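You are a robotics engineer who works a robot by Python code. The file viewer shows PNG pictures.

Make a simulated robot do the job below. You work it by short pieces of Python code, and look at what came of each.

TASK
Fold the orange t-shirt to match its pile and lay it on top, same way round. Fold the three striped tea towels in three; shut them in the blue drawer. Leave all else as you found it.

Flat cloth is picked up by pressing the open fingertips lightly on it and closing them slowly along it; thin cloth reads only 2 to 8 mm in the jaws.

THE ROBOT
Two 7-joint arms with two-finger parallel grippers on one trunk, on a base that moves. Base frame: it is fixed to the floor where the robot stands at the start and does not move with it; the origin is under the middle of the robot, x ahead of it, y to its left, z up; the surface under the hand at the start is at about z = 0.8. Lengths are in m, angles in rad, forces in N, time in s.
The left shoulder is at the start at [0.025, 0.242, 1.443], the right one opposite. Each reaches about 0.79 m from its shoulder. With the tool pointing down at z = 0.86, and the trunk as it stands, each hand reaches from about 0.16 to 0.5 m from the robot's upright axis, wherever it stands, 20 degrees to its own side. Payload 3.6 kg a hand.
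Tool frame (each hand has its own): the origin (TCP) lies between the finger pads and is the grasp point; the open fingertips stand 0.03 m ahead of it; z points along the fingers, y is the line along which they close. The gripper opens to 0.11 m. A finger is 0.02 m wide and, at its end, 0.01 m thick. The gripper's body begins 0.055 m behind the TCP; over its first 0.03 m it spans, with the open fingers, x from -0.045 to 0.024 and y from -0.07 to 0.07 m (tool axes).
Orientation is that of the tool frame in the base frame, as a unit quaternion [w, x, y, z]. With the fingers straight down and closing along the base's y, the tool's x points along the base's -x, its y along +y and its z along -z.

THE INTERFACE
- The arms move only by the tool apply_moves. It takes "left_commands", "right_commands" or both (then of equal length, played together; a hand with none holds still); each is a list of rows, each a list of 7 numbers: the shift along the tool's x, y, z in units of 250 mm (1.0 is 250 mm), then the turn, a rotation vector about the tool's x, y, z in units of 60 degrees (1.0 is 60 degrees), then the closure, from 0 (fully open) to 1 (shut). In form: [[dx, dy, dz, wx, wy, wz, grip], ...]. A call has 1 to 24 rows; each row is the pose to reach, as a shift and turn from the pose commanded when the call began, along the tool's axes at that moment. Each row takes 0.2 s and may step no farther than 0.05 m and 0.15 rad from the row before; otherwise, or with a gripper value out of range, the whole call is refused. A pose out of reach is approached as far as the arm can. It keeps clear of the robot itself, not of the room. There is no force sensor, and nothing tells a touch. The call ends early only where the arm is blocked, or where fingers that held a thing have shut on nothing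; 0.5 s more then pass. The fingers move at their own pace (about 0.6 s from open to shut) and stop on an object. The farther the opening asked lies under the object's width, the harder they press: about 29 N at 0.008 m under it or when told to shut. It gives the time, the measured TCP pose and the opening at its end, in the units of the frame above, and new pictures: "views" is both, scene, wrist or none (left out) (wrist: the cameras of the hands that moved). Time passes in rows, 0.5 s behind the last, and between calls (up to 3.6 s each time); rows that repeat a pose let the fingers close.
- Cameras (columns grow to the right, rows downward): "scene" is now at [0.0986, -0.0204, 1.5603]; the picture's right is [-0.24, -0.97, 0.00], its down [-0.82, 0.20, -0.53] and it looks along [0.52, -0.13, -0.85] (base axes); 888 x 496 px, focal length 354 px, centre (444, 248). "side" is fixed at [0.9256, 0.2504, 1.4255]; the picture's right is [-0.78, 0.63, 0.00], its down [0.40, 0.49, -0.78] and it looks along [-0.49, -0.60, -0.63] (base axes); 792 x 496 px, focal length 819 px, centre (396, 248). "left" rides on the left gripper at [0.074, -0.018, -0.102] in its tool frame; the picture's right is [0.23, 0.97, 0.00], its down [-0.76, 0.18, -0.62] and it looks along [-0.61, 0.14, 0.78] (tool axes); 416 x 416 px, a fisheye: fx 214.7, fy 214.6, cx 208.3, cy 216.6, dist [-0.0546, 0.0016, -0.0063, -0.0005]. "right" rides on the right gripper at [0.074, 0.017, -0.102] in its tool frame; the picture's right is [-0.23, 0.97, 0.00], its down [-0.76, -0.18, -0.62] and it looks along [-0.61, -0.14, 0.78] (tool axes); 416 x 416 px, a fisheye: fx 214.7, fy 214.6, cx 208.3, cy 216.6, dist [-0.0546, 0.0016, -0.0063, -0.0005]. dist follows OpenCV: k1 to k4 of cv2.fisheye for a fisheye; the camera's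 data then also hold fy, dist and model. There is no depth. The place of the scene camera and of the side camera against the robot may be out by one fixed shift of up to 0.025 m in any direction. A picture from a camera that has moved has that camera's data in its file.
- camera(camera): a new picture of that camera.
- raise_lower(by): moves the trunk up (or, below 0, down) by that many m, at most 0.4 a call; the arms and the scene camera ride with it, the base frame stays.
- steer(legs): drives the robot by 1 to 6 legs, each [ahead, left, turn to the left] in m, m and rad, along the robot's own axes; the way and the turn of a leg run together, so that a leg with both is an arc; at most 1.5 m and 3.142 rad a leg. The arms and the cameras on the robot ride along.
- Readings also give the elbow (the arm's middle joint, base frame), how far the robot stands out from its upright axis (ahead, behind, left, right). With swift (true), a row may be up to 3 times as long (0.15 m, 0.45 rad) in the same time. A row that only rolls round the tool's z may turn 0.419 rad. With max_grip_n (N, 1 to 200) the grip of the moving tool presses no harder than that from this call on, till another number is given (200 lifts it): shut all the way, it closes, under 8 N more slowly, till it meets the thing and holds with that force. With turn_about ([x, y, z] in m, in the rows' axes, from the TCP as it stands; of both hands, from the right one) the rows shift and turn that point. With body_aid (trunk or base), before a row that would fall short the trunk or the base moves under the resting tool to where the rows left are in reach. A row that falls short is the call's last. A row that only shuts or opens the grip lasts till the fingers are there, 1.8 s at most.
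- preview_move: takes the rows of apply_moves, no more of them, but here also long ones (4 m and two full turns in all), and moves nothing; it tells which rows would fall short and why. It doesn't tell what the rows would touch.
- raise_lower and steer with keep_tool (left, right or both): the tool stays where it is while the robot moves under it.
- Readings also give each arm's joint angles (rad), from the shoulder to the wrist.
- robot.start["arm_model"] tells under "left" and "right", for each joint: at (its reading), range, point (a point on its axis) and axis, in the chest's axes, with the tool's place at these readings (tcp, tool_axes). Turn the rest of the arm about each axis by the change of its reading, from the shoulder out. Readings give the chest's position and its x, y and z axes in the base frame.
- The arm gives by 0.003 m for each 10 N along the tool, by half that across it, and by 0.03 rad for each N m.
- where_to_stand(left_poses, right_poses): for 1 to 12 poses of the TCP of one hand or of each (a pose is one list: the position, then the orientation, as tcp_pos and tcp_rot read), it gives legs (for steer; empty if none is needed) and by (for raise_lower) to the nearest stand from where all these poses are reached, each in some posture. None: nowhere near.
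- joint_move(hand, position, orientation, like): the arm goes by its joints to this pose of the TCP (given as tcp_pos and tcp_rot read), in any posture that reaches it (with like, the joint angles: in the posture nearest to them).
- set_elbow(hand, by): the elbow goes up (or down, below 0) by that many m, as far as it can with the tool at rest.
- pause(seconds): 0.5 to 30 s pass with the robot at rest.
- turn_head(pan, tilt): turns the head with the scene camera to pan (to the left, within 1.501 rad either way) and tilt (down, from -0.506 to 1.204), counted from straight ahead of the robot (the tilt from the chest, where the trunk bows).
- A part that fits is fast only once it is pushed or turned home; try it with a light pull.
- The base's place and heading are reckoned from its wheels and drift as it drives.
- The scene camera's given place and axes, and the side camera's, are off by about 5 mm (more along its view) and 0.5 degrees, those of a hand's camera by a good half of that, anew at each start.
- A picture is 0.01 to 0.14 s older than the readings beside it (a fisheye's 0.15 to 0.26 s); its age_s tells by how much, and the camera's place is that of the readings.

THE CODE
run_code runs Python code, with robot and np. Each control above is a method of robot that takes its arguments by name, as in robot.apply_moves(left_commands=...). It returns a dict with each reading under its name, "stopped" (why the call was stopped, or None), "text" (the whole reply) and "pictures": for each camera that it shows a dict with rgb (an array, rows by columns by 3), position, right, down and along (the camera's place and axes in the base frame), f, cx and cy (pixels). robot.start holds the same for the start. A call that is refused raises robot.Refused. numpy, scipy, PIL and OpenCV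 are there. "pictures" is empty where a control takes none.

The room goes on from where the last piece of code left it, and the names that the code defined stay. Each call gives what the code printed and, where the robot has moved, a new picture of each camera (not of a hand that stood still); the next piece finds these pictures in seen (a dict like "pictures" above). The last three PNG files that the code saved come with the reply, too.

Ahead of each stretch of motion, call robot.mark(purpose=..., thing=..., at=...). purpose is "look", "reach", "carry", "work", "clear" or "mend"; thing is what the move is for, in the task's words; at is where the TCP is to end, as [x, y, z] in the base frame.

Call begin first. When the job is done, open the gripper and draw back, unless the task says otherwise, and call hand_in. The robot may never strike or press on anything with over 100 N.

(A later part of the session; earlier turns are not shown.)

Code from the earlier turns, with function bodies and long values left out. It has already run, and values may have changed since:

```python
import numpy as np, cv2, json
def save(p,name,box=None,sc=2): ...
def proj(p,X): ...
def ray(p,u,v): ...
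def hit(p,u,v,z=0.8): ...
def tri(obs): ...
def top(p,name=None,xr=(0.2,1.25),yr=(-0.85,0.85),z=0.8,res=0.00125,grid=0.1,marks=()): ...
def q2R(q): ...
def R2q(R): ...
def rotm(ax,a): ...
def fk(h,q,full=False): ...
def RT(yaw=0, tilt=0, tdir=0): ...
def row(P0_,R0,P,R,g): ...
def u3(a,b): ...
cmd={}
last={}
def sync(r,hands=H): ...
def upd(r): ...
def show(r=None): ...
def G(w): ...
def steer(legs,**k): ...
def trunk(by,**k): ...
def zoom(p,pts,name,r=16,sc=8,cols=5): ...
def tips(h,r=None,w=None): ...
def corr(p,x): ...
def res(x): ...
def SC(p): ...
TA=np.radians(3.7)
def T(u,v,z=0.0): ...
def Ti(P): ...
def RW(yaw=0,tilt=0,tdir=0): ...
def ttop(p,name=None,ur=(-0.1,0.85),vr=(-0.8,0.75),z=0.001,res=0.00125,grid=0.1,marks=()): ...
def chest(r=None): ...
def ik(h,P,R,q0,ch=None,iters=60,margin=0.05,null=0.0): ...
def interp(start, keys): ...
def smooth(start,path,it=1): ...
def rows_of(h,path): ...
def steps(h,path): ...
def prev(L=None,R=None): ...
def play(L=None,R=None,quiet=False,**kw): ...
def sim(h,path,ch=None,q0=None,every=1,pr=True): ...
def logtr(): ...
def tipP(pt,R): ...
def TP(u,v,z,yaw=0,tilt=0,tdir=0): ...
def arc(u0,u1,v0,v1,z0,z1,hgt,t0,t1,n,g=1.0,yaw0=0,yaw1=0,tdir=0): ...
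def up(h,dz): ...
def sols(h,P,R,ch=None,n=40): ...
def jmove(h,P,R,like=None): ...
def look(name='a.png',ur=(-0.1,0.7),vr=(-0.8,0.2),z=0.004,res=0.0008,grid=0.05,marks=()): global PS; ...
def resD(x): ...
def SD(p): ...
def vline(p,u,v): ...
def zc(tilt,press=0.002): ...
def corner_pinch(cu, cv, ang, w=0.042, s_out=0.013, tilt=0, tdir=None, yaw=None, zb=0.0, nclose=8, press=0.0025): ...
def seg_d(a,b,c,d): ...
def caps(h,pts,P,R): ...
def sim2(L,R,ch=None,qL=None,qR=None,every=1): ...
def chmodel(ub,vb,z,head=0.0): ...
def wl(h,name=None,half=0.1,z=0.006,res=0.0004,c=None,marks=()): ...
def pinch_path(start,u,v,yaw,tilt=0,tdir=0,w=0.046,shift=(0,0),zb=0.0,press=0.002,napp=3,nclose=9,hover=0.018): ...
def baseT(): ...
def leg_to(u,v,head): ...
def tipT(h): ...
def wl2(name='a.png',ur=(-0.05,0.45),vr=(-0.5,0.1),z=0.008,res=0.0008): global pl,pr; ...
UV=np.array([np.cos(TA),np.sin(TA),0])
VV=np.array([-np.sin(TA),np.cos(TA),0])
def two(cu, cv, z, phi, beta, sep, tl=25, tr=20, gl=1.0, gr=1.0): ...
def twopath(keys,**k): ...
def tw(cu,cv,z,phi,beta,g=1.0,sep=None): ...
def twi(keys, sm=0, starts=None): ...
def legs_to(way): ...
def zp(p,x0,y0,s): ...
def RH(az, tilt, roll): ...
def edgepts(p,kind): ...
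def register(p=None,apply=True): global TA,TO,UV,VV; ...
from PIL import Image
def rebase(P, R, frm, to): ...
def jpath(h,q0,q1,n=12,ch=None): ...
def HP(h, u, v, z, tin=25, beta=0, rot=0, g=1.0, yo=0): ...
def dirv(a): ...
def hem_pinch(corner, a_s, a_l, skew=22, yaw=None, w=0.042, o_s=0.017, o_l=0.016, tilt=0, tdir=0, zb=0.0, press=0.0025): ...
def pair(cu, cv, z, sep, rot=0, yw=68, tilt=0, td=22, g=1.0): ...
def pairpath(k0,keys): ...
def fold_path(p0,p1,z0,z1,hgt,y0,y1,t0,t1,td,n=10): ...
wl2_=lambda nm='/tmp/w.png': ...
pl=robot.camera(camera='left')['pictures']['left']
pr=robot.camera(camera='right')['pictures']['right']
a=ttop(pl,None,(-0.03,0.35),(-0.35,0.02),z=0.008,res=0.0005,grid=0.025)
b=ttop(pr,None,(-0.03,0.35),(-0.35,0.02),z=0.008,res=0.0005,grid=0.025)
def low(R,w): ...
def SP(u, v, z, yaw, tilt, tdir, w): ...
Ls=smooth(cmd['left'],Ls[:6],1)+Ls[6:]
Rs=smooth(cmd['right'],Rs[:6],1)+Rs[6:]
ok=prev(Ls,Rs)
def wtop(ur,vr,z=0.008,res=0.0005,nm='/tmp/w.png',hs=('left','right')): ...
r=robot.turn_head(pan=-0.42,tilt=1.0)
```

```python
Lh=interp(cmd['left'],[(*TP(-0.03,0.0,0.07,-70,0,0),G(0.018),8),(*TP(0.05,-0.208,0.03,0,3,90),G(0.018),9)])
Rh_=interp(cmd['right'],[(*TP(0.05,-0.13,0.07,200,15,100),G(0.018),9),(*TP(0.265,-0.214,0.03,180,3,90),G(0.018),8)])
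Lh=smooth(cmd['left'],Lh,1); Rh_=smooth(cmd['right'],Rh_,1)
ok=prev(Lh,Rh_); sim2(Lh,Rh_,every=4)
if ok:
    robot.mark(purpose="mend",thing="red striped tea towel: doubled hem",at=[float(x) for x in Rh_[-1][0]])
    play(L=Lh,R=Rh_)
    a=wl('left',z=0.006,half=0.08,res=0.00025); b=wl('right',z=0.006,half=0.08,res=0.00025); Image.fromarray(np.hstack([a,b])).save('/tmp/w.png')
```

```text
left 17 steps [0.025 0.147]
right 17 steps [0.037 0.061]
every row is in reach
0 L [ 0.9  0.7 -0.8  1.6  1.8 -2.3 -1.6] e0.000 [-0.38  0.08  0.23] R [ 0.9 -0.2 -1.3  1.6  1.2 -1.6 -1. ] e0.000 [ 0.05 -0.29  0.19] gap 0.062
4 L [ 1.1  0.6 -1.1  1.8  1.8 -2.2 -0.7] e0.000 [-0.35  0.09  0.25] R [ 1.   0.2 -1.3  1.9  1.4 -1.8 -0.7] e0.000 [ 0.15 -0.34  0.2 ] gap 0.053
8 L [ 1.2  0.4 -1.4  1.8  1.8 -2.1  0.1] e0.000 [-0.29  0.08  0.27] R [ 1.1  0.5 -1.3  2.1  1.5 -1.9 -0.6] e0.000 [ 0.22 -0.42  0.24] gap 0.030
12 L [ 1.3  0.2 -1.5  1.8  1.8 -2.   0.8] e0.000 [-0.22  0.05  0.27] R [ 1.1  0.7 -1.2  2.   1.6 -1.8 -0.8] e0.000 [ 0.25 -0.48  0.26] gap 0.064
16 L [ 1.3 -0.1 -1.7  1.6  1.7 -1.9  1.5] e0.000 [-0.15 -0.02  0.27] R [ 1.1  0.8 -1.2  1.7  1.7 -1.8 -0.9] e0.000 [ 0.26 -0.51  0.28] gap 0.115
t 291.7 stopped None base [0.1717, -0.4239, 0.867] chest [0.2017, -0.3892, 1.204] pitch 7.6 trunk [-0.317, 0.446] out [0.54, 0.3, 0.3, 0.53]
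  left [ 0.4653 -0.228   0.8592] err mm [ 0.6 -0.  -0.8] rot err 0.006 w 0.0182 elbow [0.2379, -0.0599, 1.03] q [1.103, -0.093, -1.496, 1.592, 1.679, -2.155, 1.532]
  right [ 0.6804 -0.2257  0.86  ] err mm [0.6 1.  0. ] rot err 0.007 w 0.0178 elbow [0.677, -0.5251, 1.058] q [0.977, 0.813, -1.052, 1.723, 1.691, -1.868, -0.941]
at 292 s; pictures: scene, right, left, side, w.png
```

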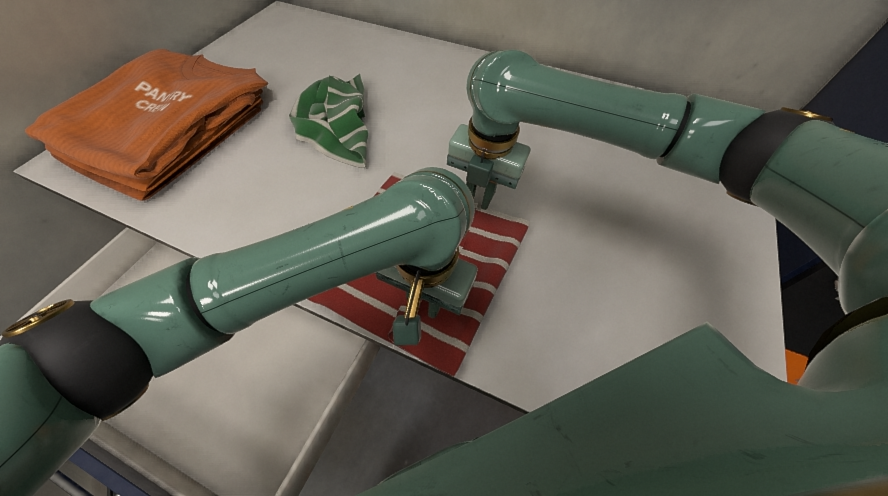

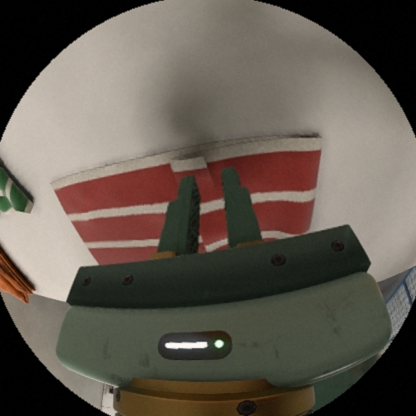

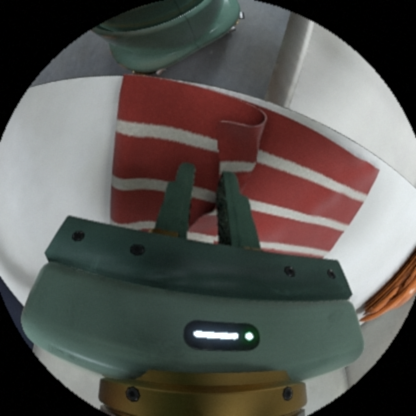

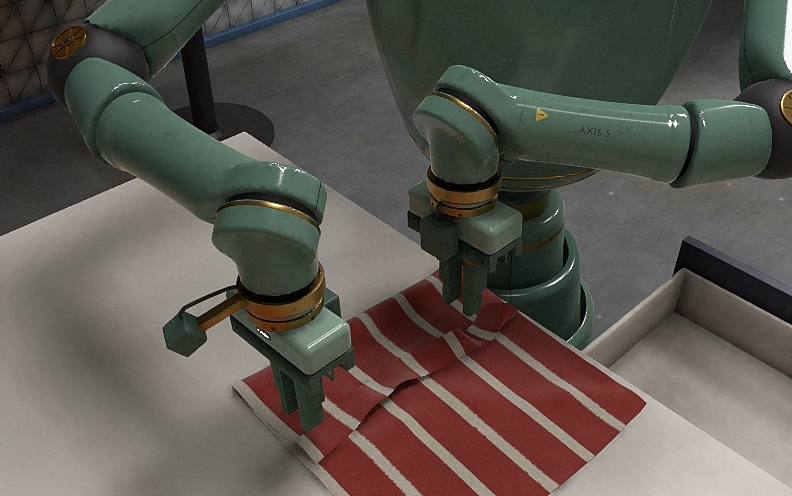

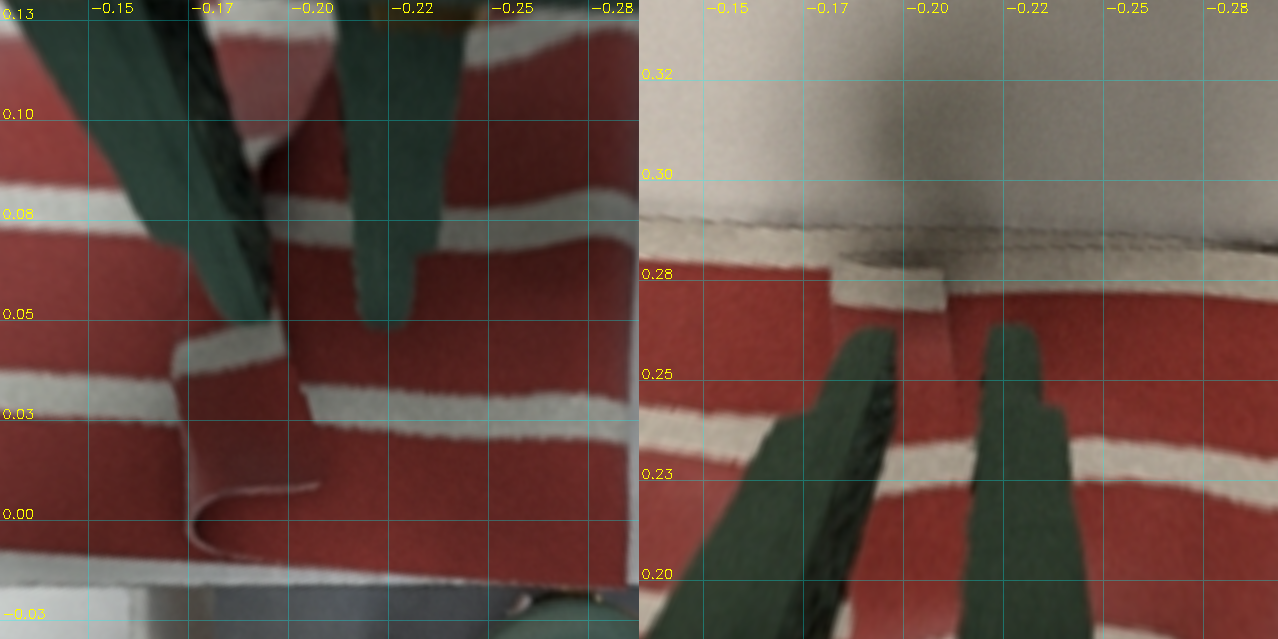

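```python
TO=T(-0.013,0)[:2]
Lp=interp(cmd['left'],[(*TP(0.045,-0.211,0.003,0,3,90),None,2),(None,None,None,1),(*TP(0.045,-0.211+0.037,0.0025,0,1,90),G(0.092),8),(*TP(0.045,-0.165,0.05,0,0,90),None,2)])
Rp=interp(cmd['right'],[(*TP(0.272,-0.216,0.002,180,3,90),None,2),(None,None,None,1),(*TP(0.272,-0.216+0.037,0.0015,180,1,90),G(0.092),8),(*TP(0.272,-0.17,0.05,180,0,90),None,2)])
robot.mark(purpose="mend",thing="red striped tea towel: draw the doubled hem out",at=[float(x) for x in Rp[-1][0]])
play(L=Lp,R=Rp)
wtop((-0.03,0.35),(-0.35,0.02),z=0.005)
```

```text
t 294.7 stopped None base [0.1717, -0.4239, 0.867] chest [0.2021, -0.389, 1.2033] pitch 7.7 trunk [-0.317, 0.446] out [0.57, 0.3, 0.3, 0.49]
  left [ 0.4456 -0.1837  0.8796] err mm [ 0.4  0.3 -0.4] rot err 0.007 w 0.0917 elbow [0.209, -0.0191, 1.0389] q [1.147, 0.066, -1.433, 1.721, 1.766, -2.145, 1.482]
  right [ 0.6727 -0.1809  0.88  ] err mm [ 0.4  0.5 -0. ] rot err 0.005 w 0.0917 elbow [0.6749, -0.471, 1.0649] q [1.105, 0.667, -1.108, 1.592, 1.775, -2.002, -0.848]
at 295 s; pictures: scene, right, left, side, w.png
```

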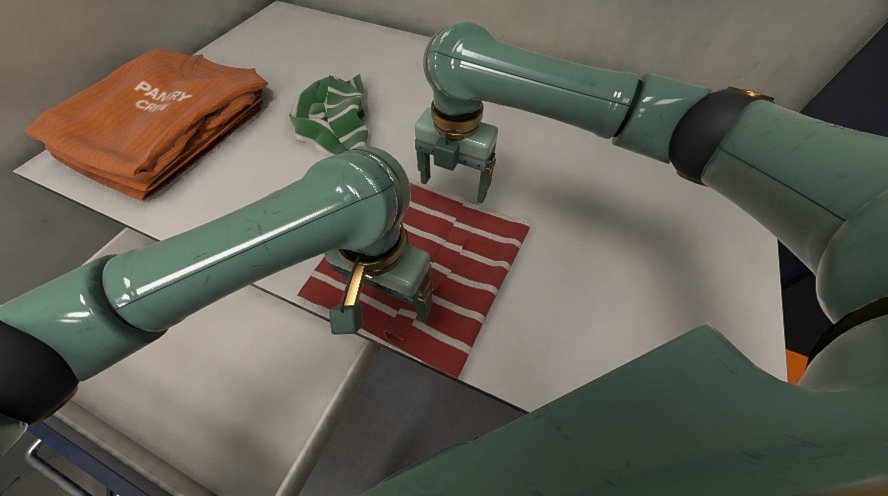

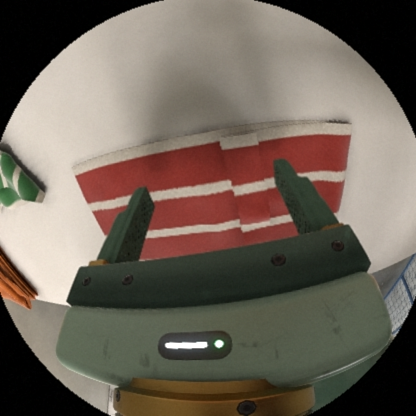

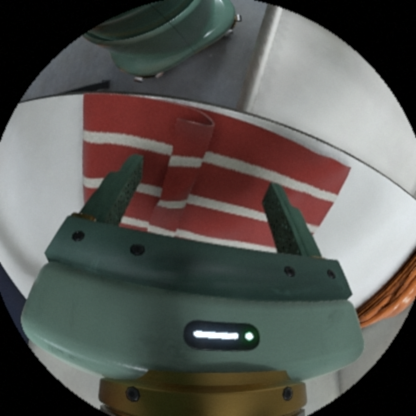

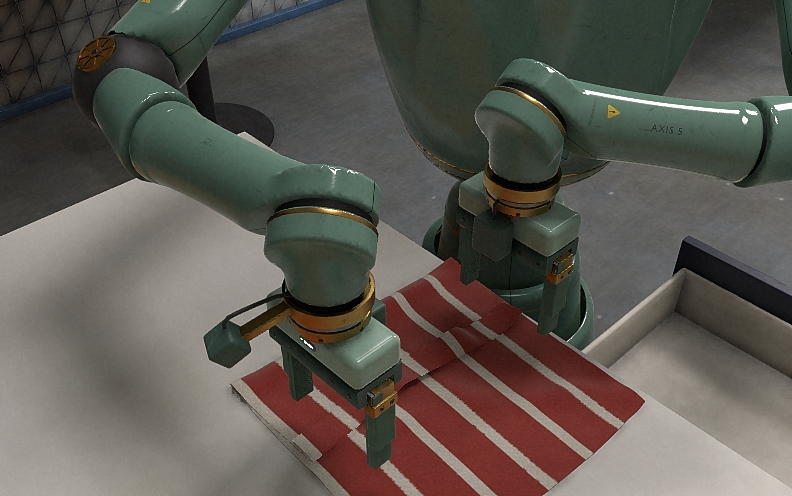

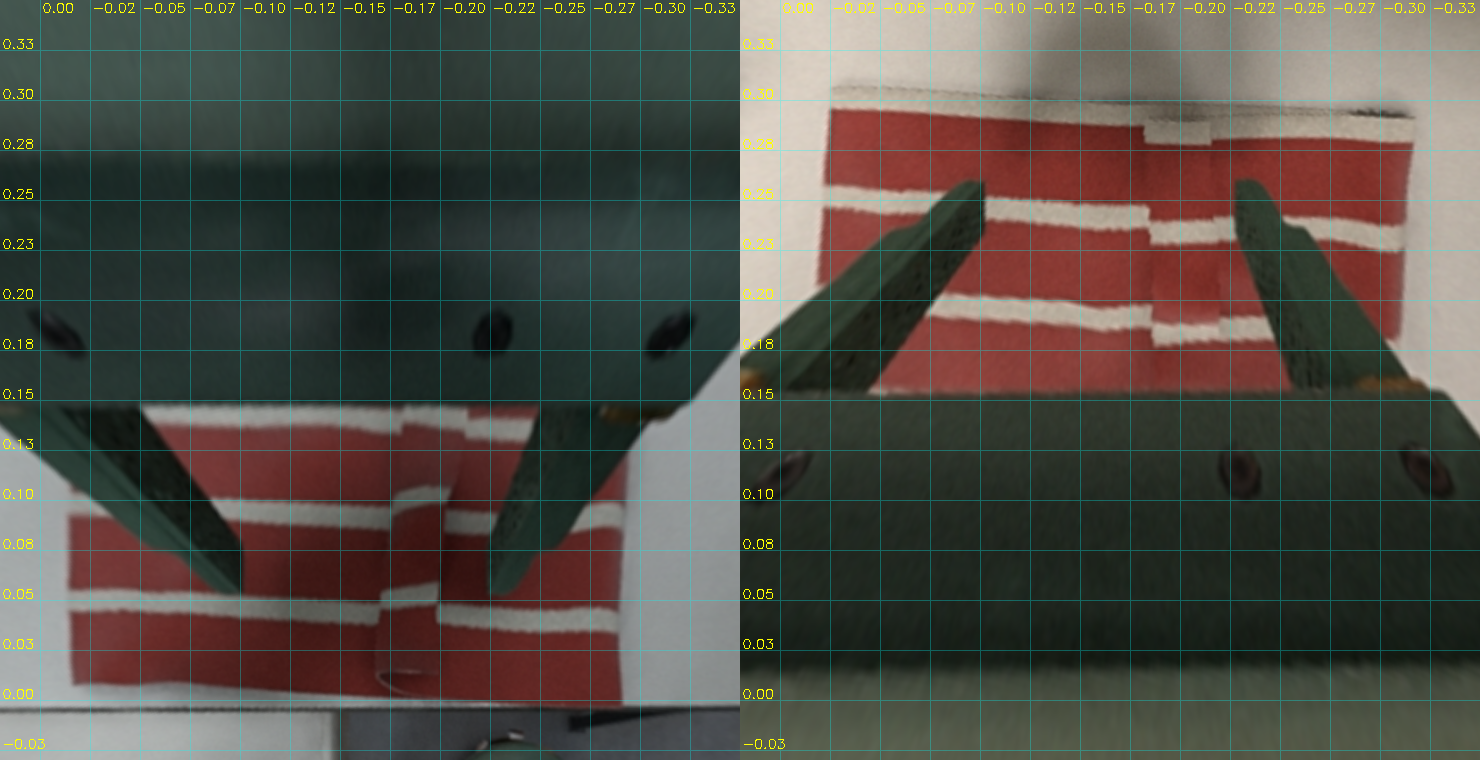

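```python
hvA,clA=corner_pinch(0.008,-0.015,-46,s_out=0.009,yaw=44,press=0.0028); hvB,clB=corner_pinch(0.306,-0.021,222,s_out=0.009,yaw=132,press=0.0032)
Lh=interp(cmd['left'],[(*hvA(0.03),6),(*hvA(0),2),(None,None,None,1),(*clA,8),(None,None,None,1)]); Rh_=interp(cmd['right'],[(*hvB(0.03),6),(*hvB(0),2),(None,None,None,1),(*clB,8),(None,None,None,1)])
ok=prev(Lh,Rh_); qL,qR=sim2(Lh,Rh_,every=6)
a=Ti(clA[0]); b=Ti(clB[0]); sp=np.linalg.norm((a-b)[:2]); cc=(a+b)/2; print(a,b,sp,cc)
L,R=pairpath((cc[0],cc[1],0.001,sp,88,44,0,44,1),[(cc[0]-0.01,cc[1]-0.03,0.12,sp,84,45,15,45,1,3),(0.12,-0.12,0.30,sp,68,45,35,45,1,6),(0.075,-0.055,0.43,sp,48,45,45,45,1,5)])
L=smooth(Lh[-1],L,1); R=smooth(Rh_[-1],R,1)
qL2,qR2=sim2(L,R,qL=qL,qR=qR,every=2); print(baseT())
```

```text
left 18 steps [0.021 0.128]
right 18 steps [0.021 0.14 ]
every row is in reach
0 L [ 1.2  0.1 -1.4  1.7  1.8 -2.1  1.5] e0.000 [-0.19  0.02  0.24] R [ 1.1  0.6 -1.1  1.5  1.8 -2.  -0.7] e0.000 [ 0.26 -0.44  0.27] gap 0.129
6 L [ 1.2  0.3 -1.4  1.6  1.7 -1.9  1.8] e0.000 [-0.24  0.05  0.25] R [ 1.2  0.2 -1.2  0.9  1.6 -1.8 -0.3] e0.000 [ 0.21 -0.33  0.27] gap 0.109
12 L [ 1.2  0.3 -1.5  1.5  1.6 -1.8  1.8] e0.000 [-0.23  0.05  0.25] R [ 1.2  0.2 -1.2  0.9  1.6 -1.8 -0.3] e0.000 [ 0.21 -0.33  0.27] gap 0.097
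17 L [ 1.2  0.2 -1.5  1.5  1.6 -1.8  1.8] e0.000 [-0.22  0.05  0.25] R [ 1.2  0.3 -1.2  1.   1.6 -1.8 -0.3] e0.000 [ 0.21 -0.34  0.26] gap 0.086
[ 0.04690087 -0.05528303  0.0302    ] [ 0.26438389 -0.05847131  0.0298    ] 0.21750638978519826 [ 0.15564238 -0.05687717  0.03      ]
0 L [ 1.3  0.3 -1.5  1.7  1.7 -1.9  1.9] e0.000 [-0.23  0.06  0.27] R [ 1.2  0.4 -1.2  1.2  1.7 -1.8 -0.2] e0.000 [ 0.24 -0.37  0.27] gap 0.099
2 L [ 1.4  0.3 -1.5  2.   1.7 -2.   2.1] e0.000 [-0.23  0.08  0.32] R [ 1.2  0.6 -1.1  1.5  1.9 -1.9 -0. ] e0.000 [ 0.27 -0.43  0.29] gap 0.126
4 L [ 1.6  0.4 -1.5  2.1  1.8 -2.   2.2] e0.000 [-0.23  0.09  0.37] R [ 1.3  0.7 -1.   1.7  2.  -1.8  0.1] e0.000 [ 0.29 -0.47  0.31] gap 0.144
6 L [ 1.7  0.4 -1.5  2.3  1.8 -2.   2.1] e0.000 [-0.24  0.1   0.41] R [ 1.3  0.9 -1.   1.9  2.1 -1.8  0.2] e0.000 [ 0.29 -0.5   0.34] gap 0.160
8 L [ 1.8  0.5 -1.4  2.3  1.8 -1.9  2. ] e0.000 [-0.27  0.11  0.44] R [ 1.4  1.  -0.9  2.   2.2 -1.7  0.4] e0.000 [ 0.3  -0.53  0.36] gap 0.175
10 L [ 1.8  0.7 -1.2  2.3  1.9 -1.8  1.7] e0.000 [-0.32  0.12  0.44] R [ 1.5  1.  -0.9  2.1  2.2 -1.7  0.6] e0.000 [ 0.3  -0.52  0.38] gap 0.184
12 L [ 1.8  0.8 -1.   2.2  2.  -1.8  1.3] e0.000 [-0.36  0.13  0.43] R [ 1.7  0.9 -0.9  2.1  2.1 -1.7  0.9] e0.000 [ 0.3  -0.5   0.41] gap 0.193
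13 L [ 1.8  0.8 -0.9  2.1  2.1 -1.7  1.1] e0.000 [-0.38  0.13  0.43] R [ 1.8  0.8 -1.   2.1  2.1 -1.7  1.1] e0.000 [ 0.3  -0.49  0.43] gap 0.197
(np.float64(-0.23646186977049588), np.float64(-0.39550864914458894), np.float64(47.744055348757804))
at 295 s; pictures: scene, side
```

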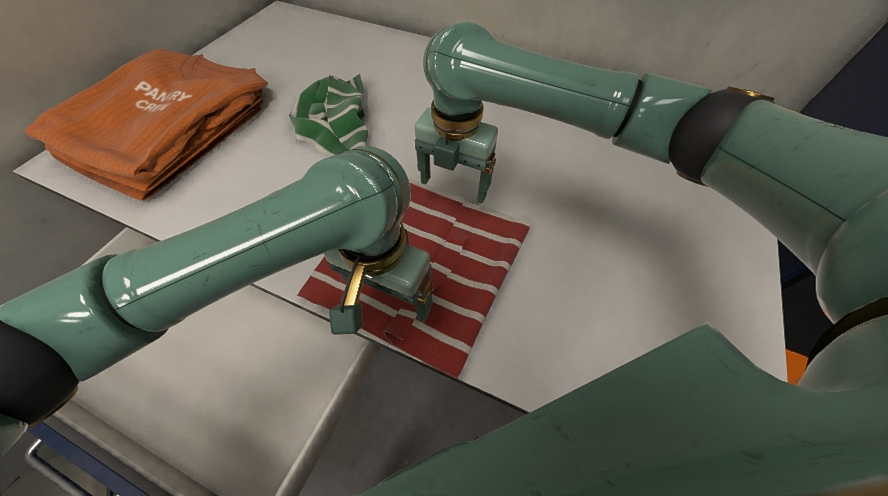

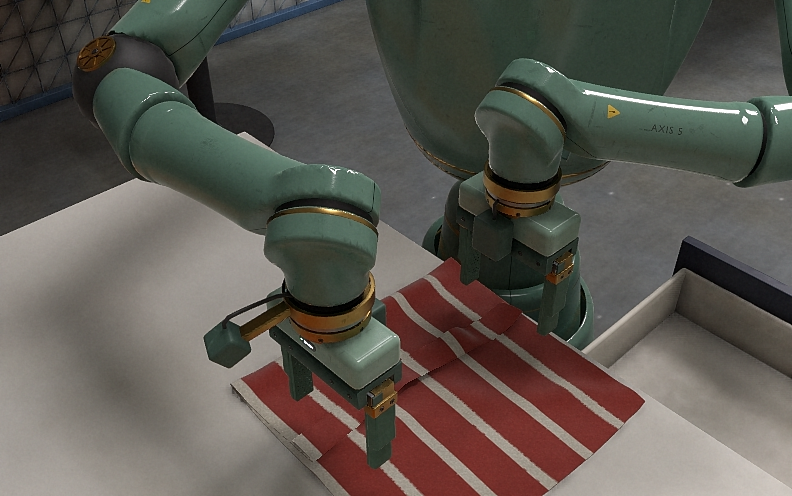

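```python
robot.mark(purpose="mend",thing="red striped tea towel: take it up by its left end",at=[float(x) for x in clB[0]])
play(L=Lh,R=Rh_)
if min(last['left_grip_width'],last['right_grip_width'])>0.0012:
    L,R=pairpath((cc[0],cc[1],0.001,sp,88,44,0,44,1),[(cc[0],cc[1]-0.04,0.12,sp,84,45,15,45,1,3),(0.155,-0.16,0.30,sp,68,45,35,45,1,5),(0.15,-0.15,0.45,sp,48,45,45,45,1,5)])
    L=smooth(cmd['left'],L,1); R=smooth(cmd['right'],R,1)
    if prev(L,R):
        robot.mark(purpose="mend",thing="red striped tea towel: let it hang open",at=[float(x) for x in R[-1][0]])
        play(L=L,R=R)
```

```text
t 298.5 stopped None base [0.1717, -0.4239, 0.867] chest [0.2013, -0.3898, 1.2043] pitch 7.6 trunk [-0.317, 0.446] out [0.65, 0.3, 0.34, 0.37]
  left [ 0.4441 -0.0736  0.8319] err mm [0.7 0.7 1.7] rot err 0.007 w 0.002 elbow [0.1651, 0.0031, 1.026] q [1.08, 0.215, -1.332, 1.527, 1.604, -1.981, 1.808]
  right [ 0.6611 -0.0689  0.831 ] err mm [0.2 1.3 1.2] rot err 0.006 w 0.0023 elbow [0.614, -0.3531, 1.0589] q [1.189, 0.244, -1.155, 0.955, 1.567, -1.796, -0.283]
left 13 steps [0.042 0.092]
right 13 steps [0.045 0.089]
every row is in reach
t 302.1 stopped None base [0.1717, -0.4239, 0.867] chest [0.2021, -0.3894, 1.2039] pitch 7.6 trunk [-0.317, 0.446] out [0.46, 0.3, 0.37, 0.6]
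  left [ 0.4451 -0.0976  1.2704] err mm [-0.2 -0.3 -0.8] rot err 0.002 w 0.002 elbow [0.179, 0.0571, 1.2079] q [1.655, 0.269, -0.763, 2.044, 2.059, -2.265, 1.587]
  right [ 0.6354 -0.2557  1.2707] err mm [ 0.7  0.9 -0.5] rot err 0.006 w 0.0023 elbow [0.7041, -0.5991, 1.214] q [1.637, 1.154, -0.714, 2.096, 2.372, -1.803, 0.792]
at 302 s; pictures: scene, right, left, side
```

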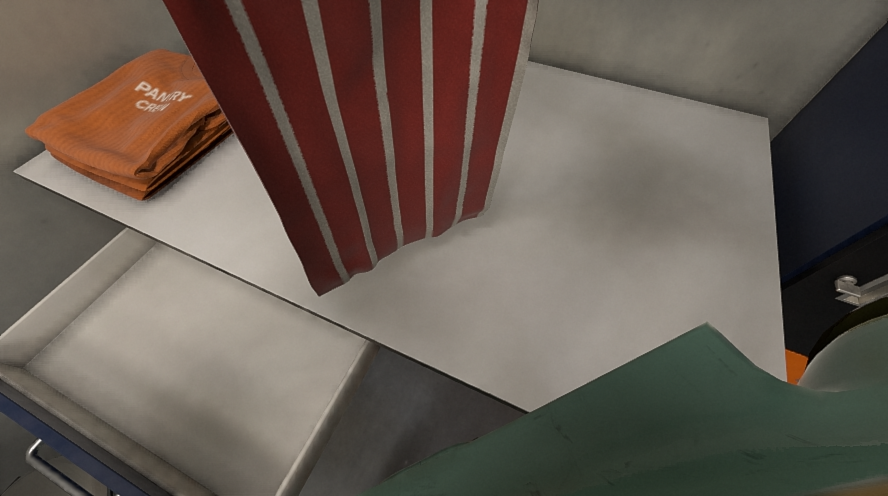

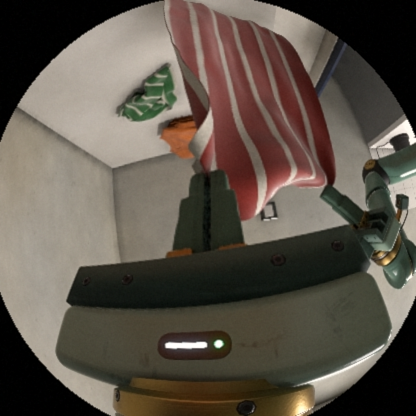

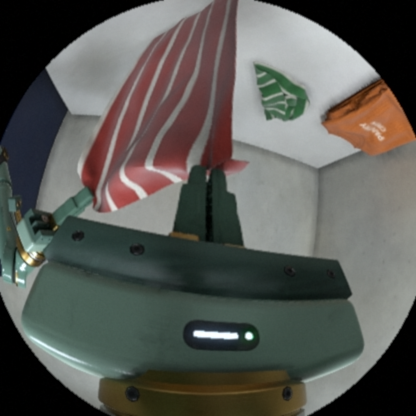

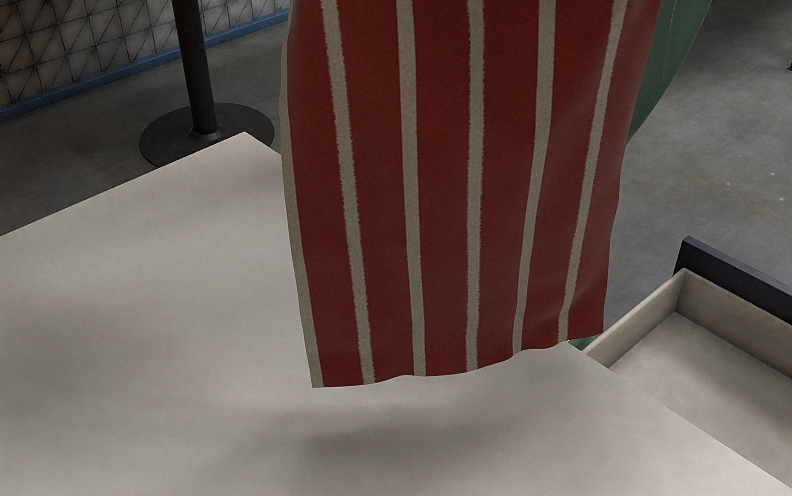

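```python
O=np.array([0.15,-0.15]); ROT=48; E=dirv(ROT)
def K(d,z,tilt,n=None,s=None,yw=45,td=45,g=1,lat=0):
    c=O+d*E+lat*dirv(ROT+90); k=(c[0],c[1],z,s or sp,ROT,yw,tilt,td,g); return k if n is None else k+(n,)
L,R=pairpath(K(0,0.45,45),[K(-0.005,0.42,45,2),K(0.03,0.385,45,2),K(0.19,0.235,45,8)])
L=smooth(cmd['left'],L,1); R=smooth(cmd['right'],R,1)
def ftop(p,name,dr=(-0.15,0.35),lr=(-0.25,0.25),z=0.004,res=0.0006,grid=0.05):
    global TO,TA,UV,VV
    sv=(TO.copy(),TA,UV,VV); TO=T(O[0],O[1])[:2]; TA=TA+np.radians(ROT); UV=np.array([np.cos(TA),np.sin(TA),0]); VV=np.array([-np.sin(TA),np.cos(TA),0])
    try: return ttop(p,name,dr,lr,z=z,res=res,grid=grid)
    finally: TO,TA,UV,VV=sv
def cams(hs=('scene','left','right'),nm='/tmp/w.png',**k):
    ims=[]
    for h in hs:
        p=robot.camera(camera=h)['pictures'][h]; p=SC(p) if h=='scene' else SD(p) if h=='side' else p
        ims.append(ftop(p,None,**k))
    Image.fromarray(np.hstack(ims)).save(nm)
if prev(L,R):
    robot.mark(purpose="work",thing="red striped tea towel: lay the first third",at=[float(x) for x in R[-1][0]])
    play(L=L,R=R); cams(res=0.0008)
```

```text
left 12 steps [0.027 0.   ]
right 12 steps [0.027 0.   ]
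every row is in reach
t 307.4 stopped None base [0.1717, -0.4239, 0.867] chest [0.2017, -0.3896, 1.2038] pitch 7.6 trunk [-0.317, 0.446] out [0.65, 0.3, 0.32, 0.53]
  left [0.5667 0.0475 1.056 ] err mm [-0.9 -0.6 -0.2] rot err 0.006 w 0.002 elbow [0.1911, -0.0059, 1.037] q [1.073, 0.098, -0.606, 1.515, 1.21, -1.712, 0.517]
  right [ 0.7575 -0.1107  1.0564] err mm [0.5 0.5 0.2] rot err 0.003 w 0.0023 elbow [0.6948, -0.5099, 1.1011] q [1.162, 0.813, -0.773, 1.562, 1.768, -1.377, 0.124]
at 308 s; pictures: scene, right, left, side, w.png
```

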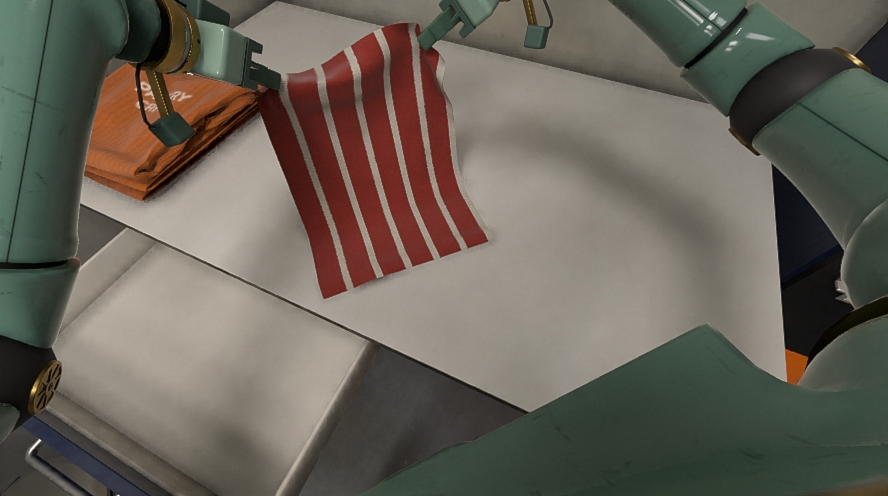

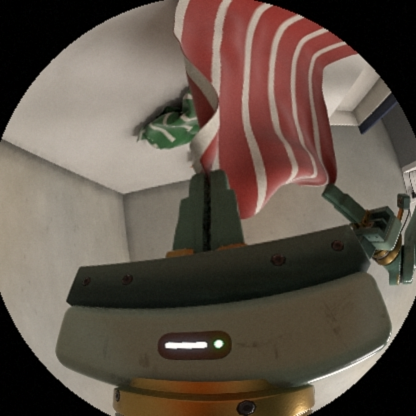

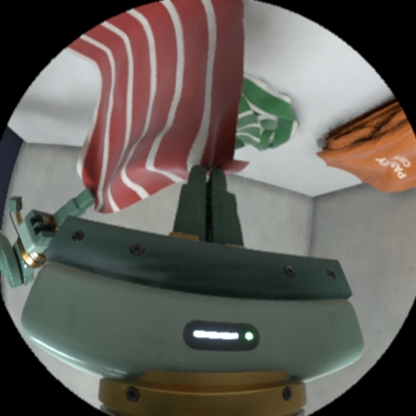

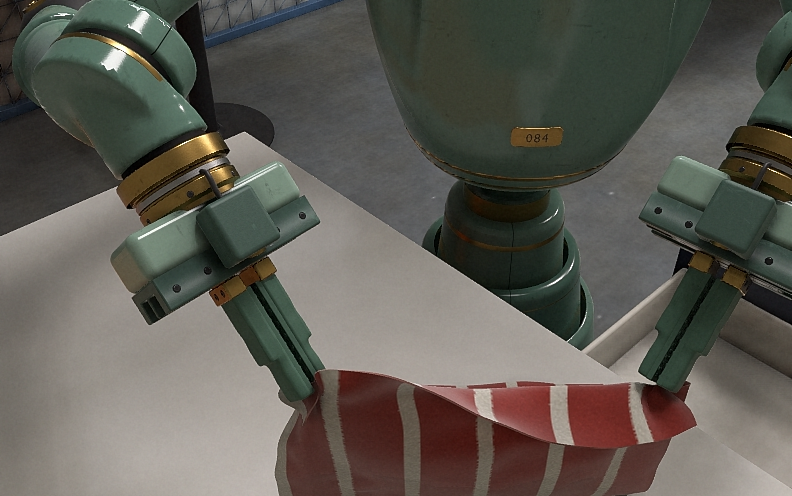

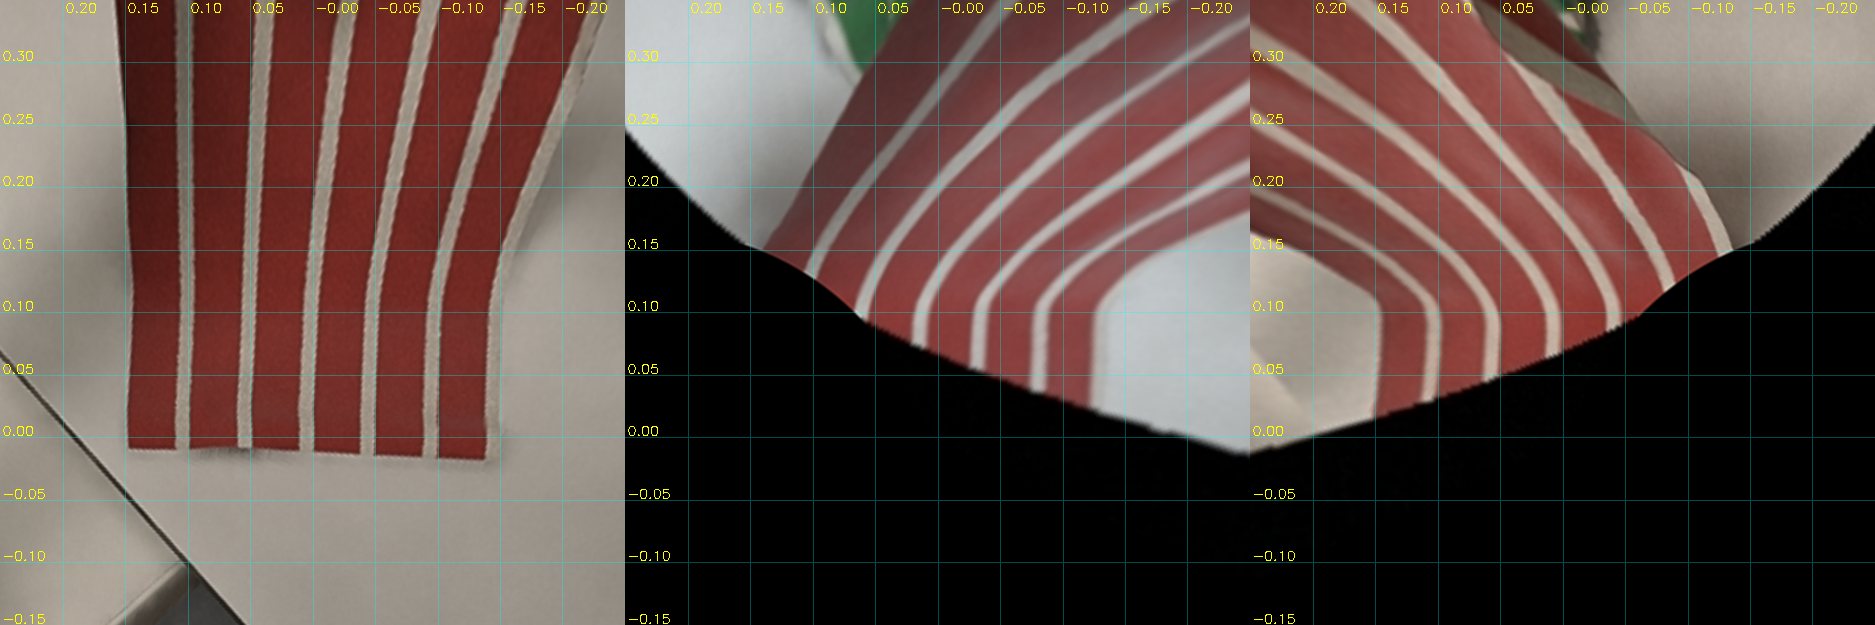

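```python
L,R=pairpath(K(0.19,0.235,45),[K(0.11,0.238,43,3),K(0.06,0.205,40,3),K(-0.03,0.105,30,6)])
L=smooth(cmd['left'],L,1); R=smooth(cmd['right'],R,1)
if prev(L,R):
    robot.mark(purpose="work",thing="red striped tea towel: lay the second third",at=[float(x) for x in R[-1][0]])
    play(L=L,R=R); cams(res=0.0008,z=0.008)
```

```text
left 12 steps [0.027 0.029]
right 12 steps [0.027 0.029]
every row is in reach
t 311.7 stopped None base [0.1717, -0.4239, 0.867] chest [0.2023, -0.3893, 1.2036] pitch 7.7 trunk [-0.317, 0.446] out [0.44, 0.3, 0.37, 0.6]
  left [ 0.4318 -0.1199  0.9305] err mm [-0.4 -0.2 -0.5] rot err 0.006 w 0.002 elbow [0.101, -0.051, 0.947] q [0.675, 0.246, -0.916, 2.152, 1.213, -2.124, 1.129]
  right [ 0.6158 -0.2732  0.931 ] err mm [0.9 0.2 0. ] rot err 0.004 w 0.0023 elbow [0.672, -0.653, 1.1102] q [0.723, 1.241, -0.887, 2.309, 1.431, -1.232, 0.546]
at 312 s; pictures: scene, right, left, side, w.png
```

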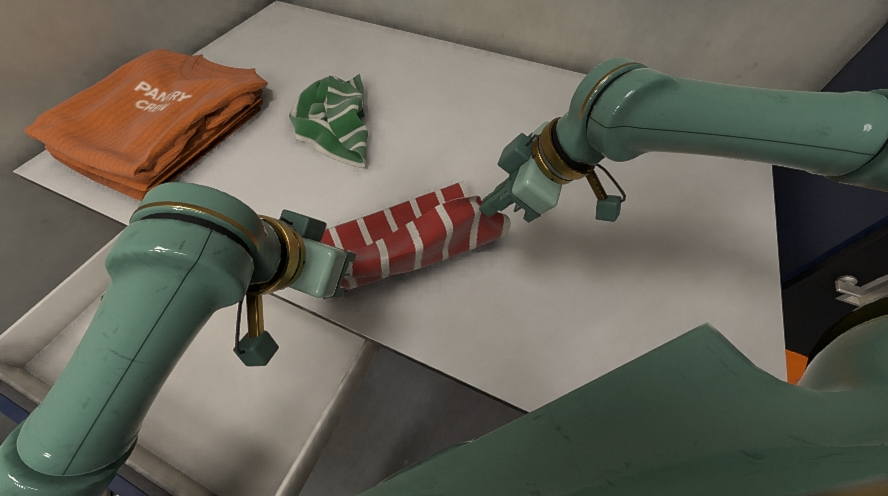

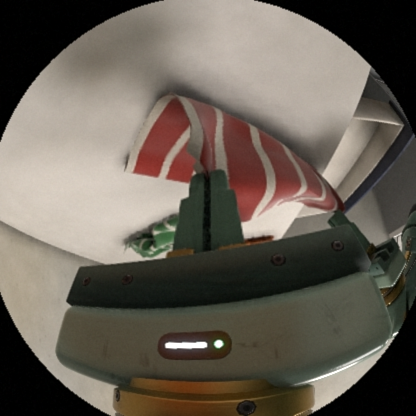

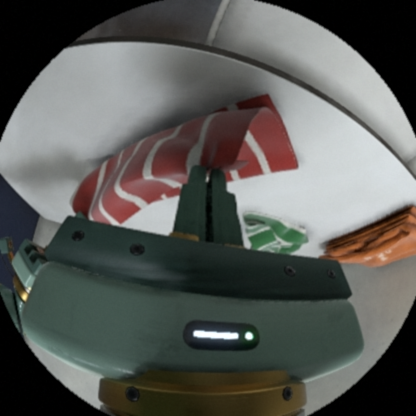

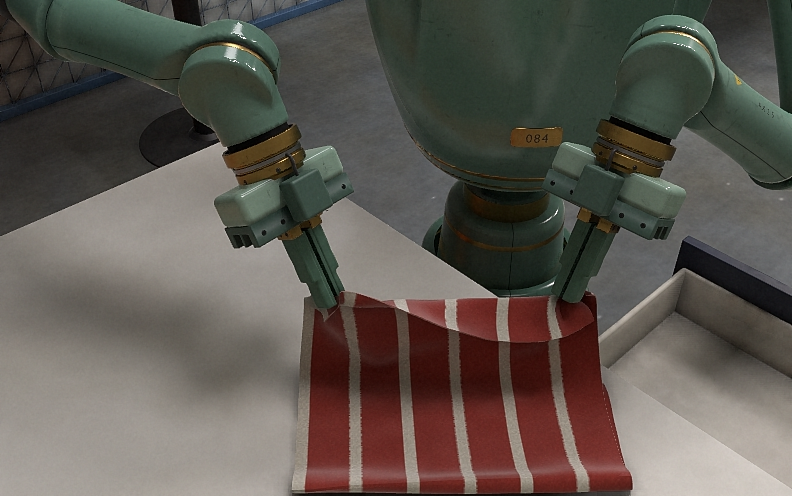

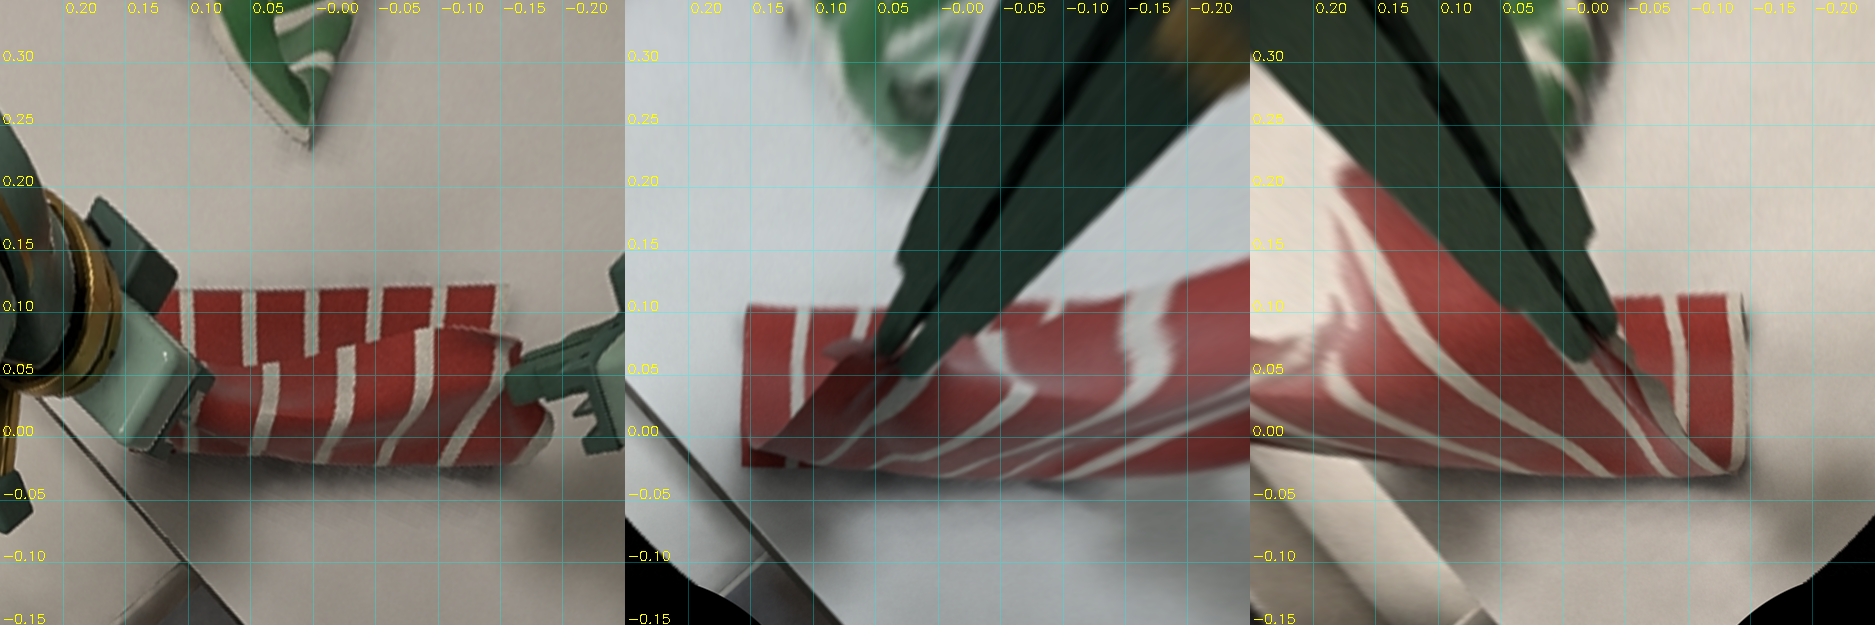

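```python
L,R=pairpath(K(-0.03,0.105,30),[K(-0.03,0.092,27,1),K(0.005,0.078,22,2),K(0.05,0.055,17,3),K(0.07,0.03,14,2)])
L=smooth(cmd['left'],L,1); R=smooth(cmd['right'],R,1)
if prev(L,R):
    robot.mark(purpose="work",thing="red striped tea towel: lay the last third",at=[float(x) for x in R[-1][0]])
    play(L=L,R=R); cams(res=0.0006,z=0.01,dr=(-0.1,0.2),lr=(-0.19,0.19),grid=0.025)
```

```text
left 8 steps [0.019 0.05 ]
right 8 steps [0.019 0.05 ]
every row is in reach
t 313.9 stopped None base [0.1717, -0.4239, 0.867] chest [0.2019, -0.3893, 1.2036] pitch 7.6 trunk [-0.317, 0.446] out [0.56, 0.3, 0.31, 0.52]
  left [ 0.5032 -0.0422  0.8596] err mm [-1.1  0.4  0.5] rot err 0.005 w 0.002 elbow [0.174, -0.0471, 0.9818] q [0.869, 0.073, -0.894, 1.461, 1.243, -1.991, 0.799]
  right [ 0.6787 -0.1884  0.8594] err mm [0.1 0.8 0.3] rot err 0.004 w 0.0023 elbow [0.6749, -0.5229, 1.0521] q [0.96, 0.798, -1.038, 1.705, 1.56, -1.609, 0.454]
at 314 s; pictures: scene, right, left, side, w.png
```

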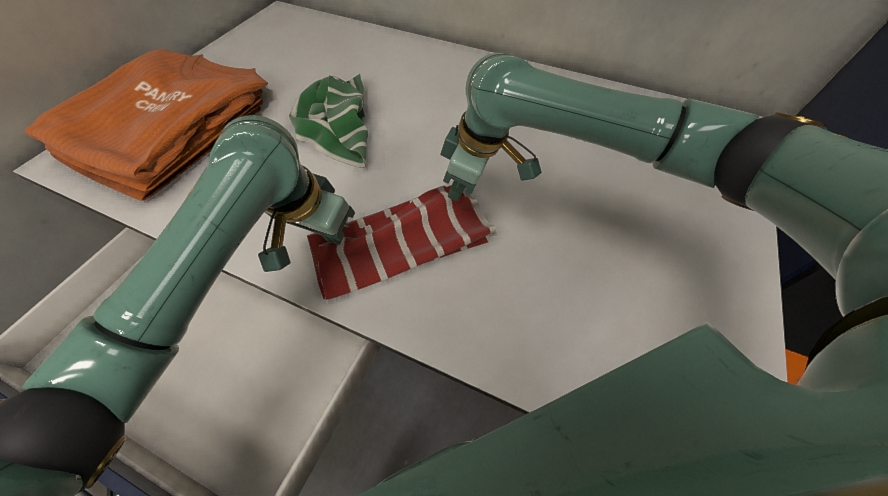

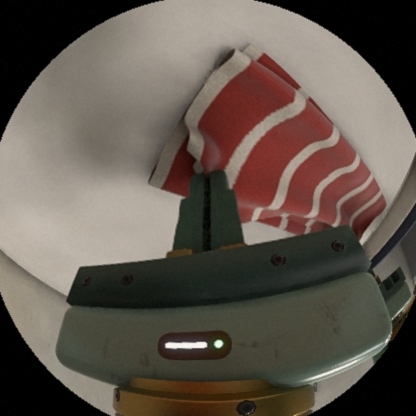

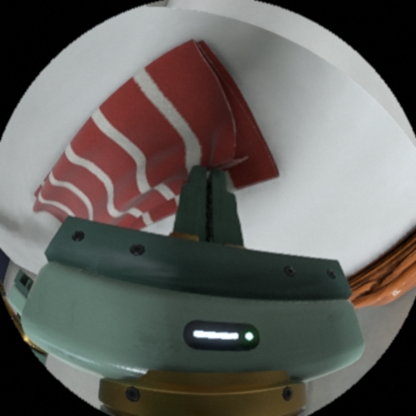

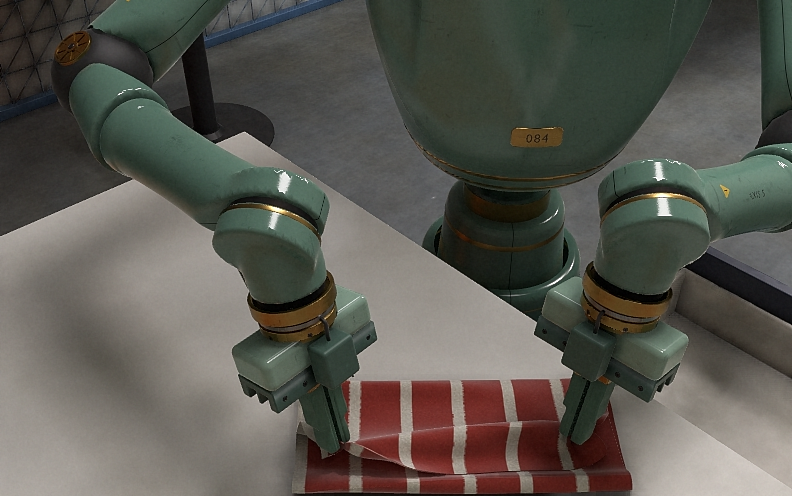

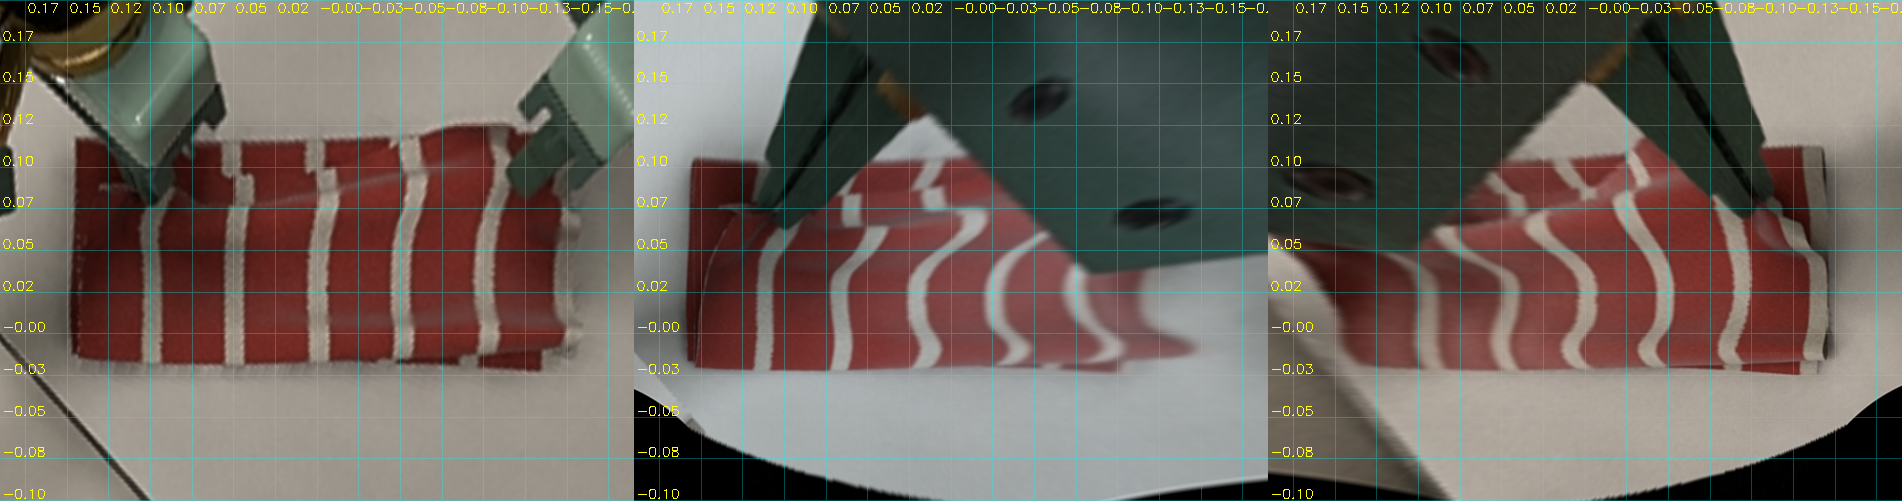

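```python
L,R=pairpath(K(0.07,0.03,14),[K(0.082,0.043,12,1),K(0.098,0.04,10,2),K(0.09,0.011,6,3),K(0.102,0.009,6,4,s=sp+0.024,g=G(0.04)),K(0.115,0.012,6,1,s=sp+0.045,g=G(0.04)),K(0.11,0.06,10,2,s=sp+0.05,g=G(0.04))])
if prev(L,R):
    robot.mark(purpose="work",thing="red striped tea towel: set the top hem down",at=[float(x) for x in R[-1][0]])
    play(L=L,R=R); cams(res=0.0006,z=0.008,dr=(-0.1,0.2),lr=(-0.19,0.19),grid=0.025)
```

```text
left 13 steps [0.024 0.035]
right 13 steps [0.024 0.035]
every row is in reach
t 317.2 stopped None base [0.1717, -0.4239, 0.867] chest [0.2023, -0.389, 1.2035] pitch 7.7 trunk [-0.317, 0.446] out [0.6, 0.3, 0.31, 0.51]
  left [0.5119 0.0048 0.8888] err mm [-1.   0.5 -0.7] rot err 0.004 w 0.0403 elbow [0.198, -0.0309, 1.015] q [1.004, 0.045, -0.836, 1.288, 1.361, -2.089, 0.749]
  right [ 0.7242 -0.1713  0.8897] err mm [0.9 1.3 0.2] rot err 0.007 w 0.0403 elbow [0.6821, -0.4902, 1.0731] q [1.103, 0.733, -1.044, 1.506, 1.695, -1.758, 0.398]
at 317 s; pictures: scene, right, left, side, w.png
```

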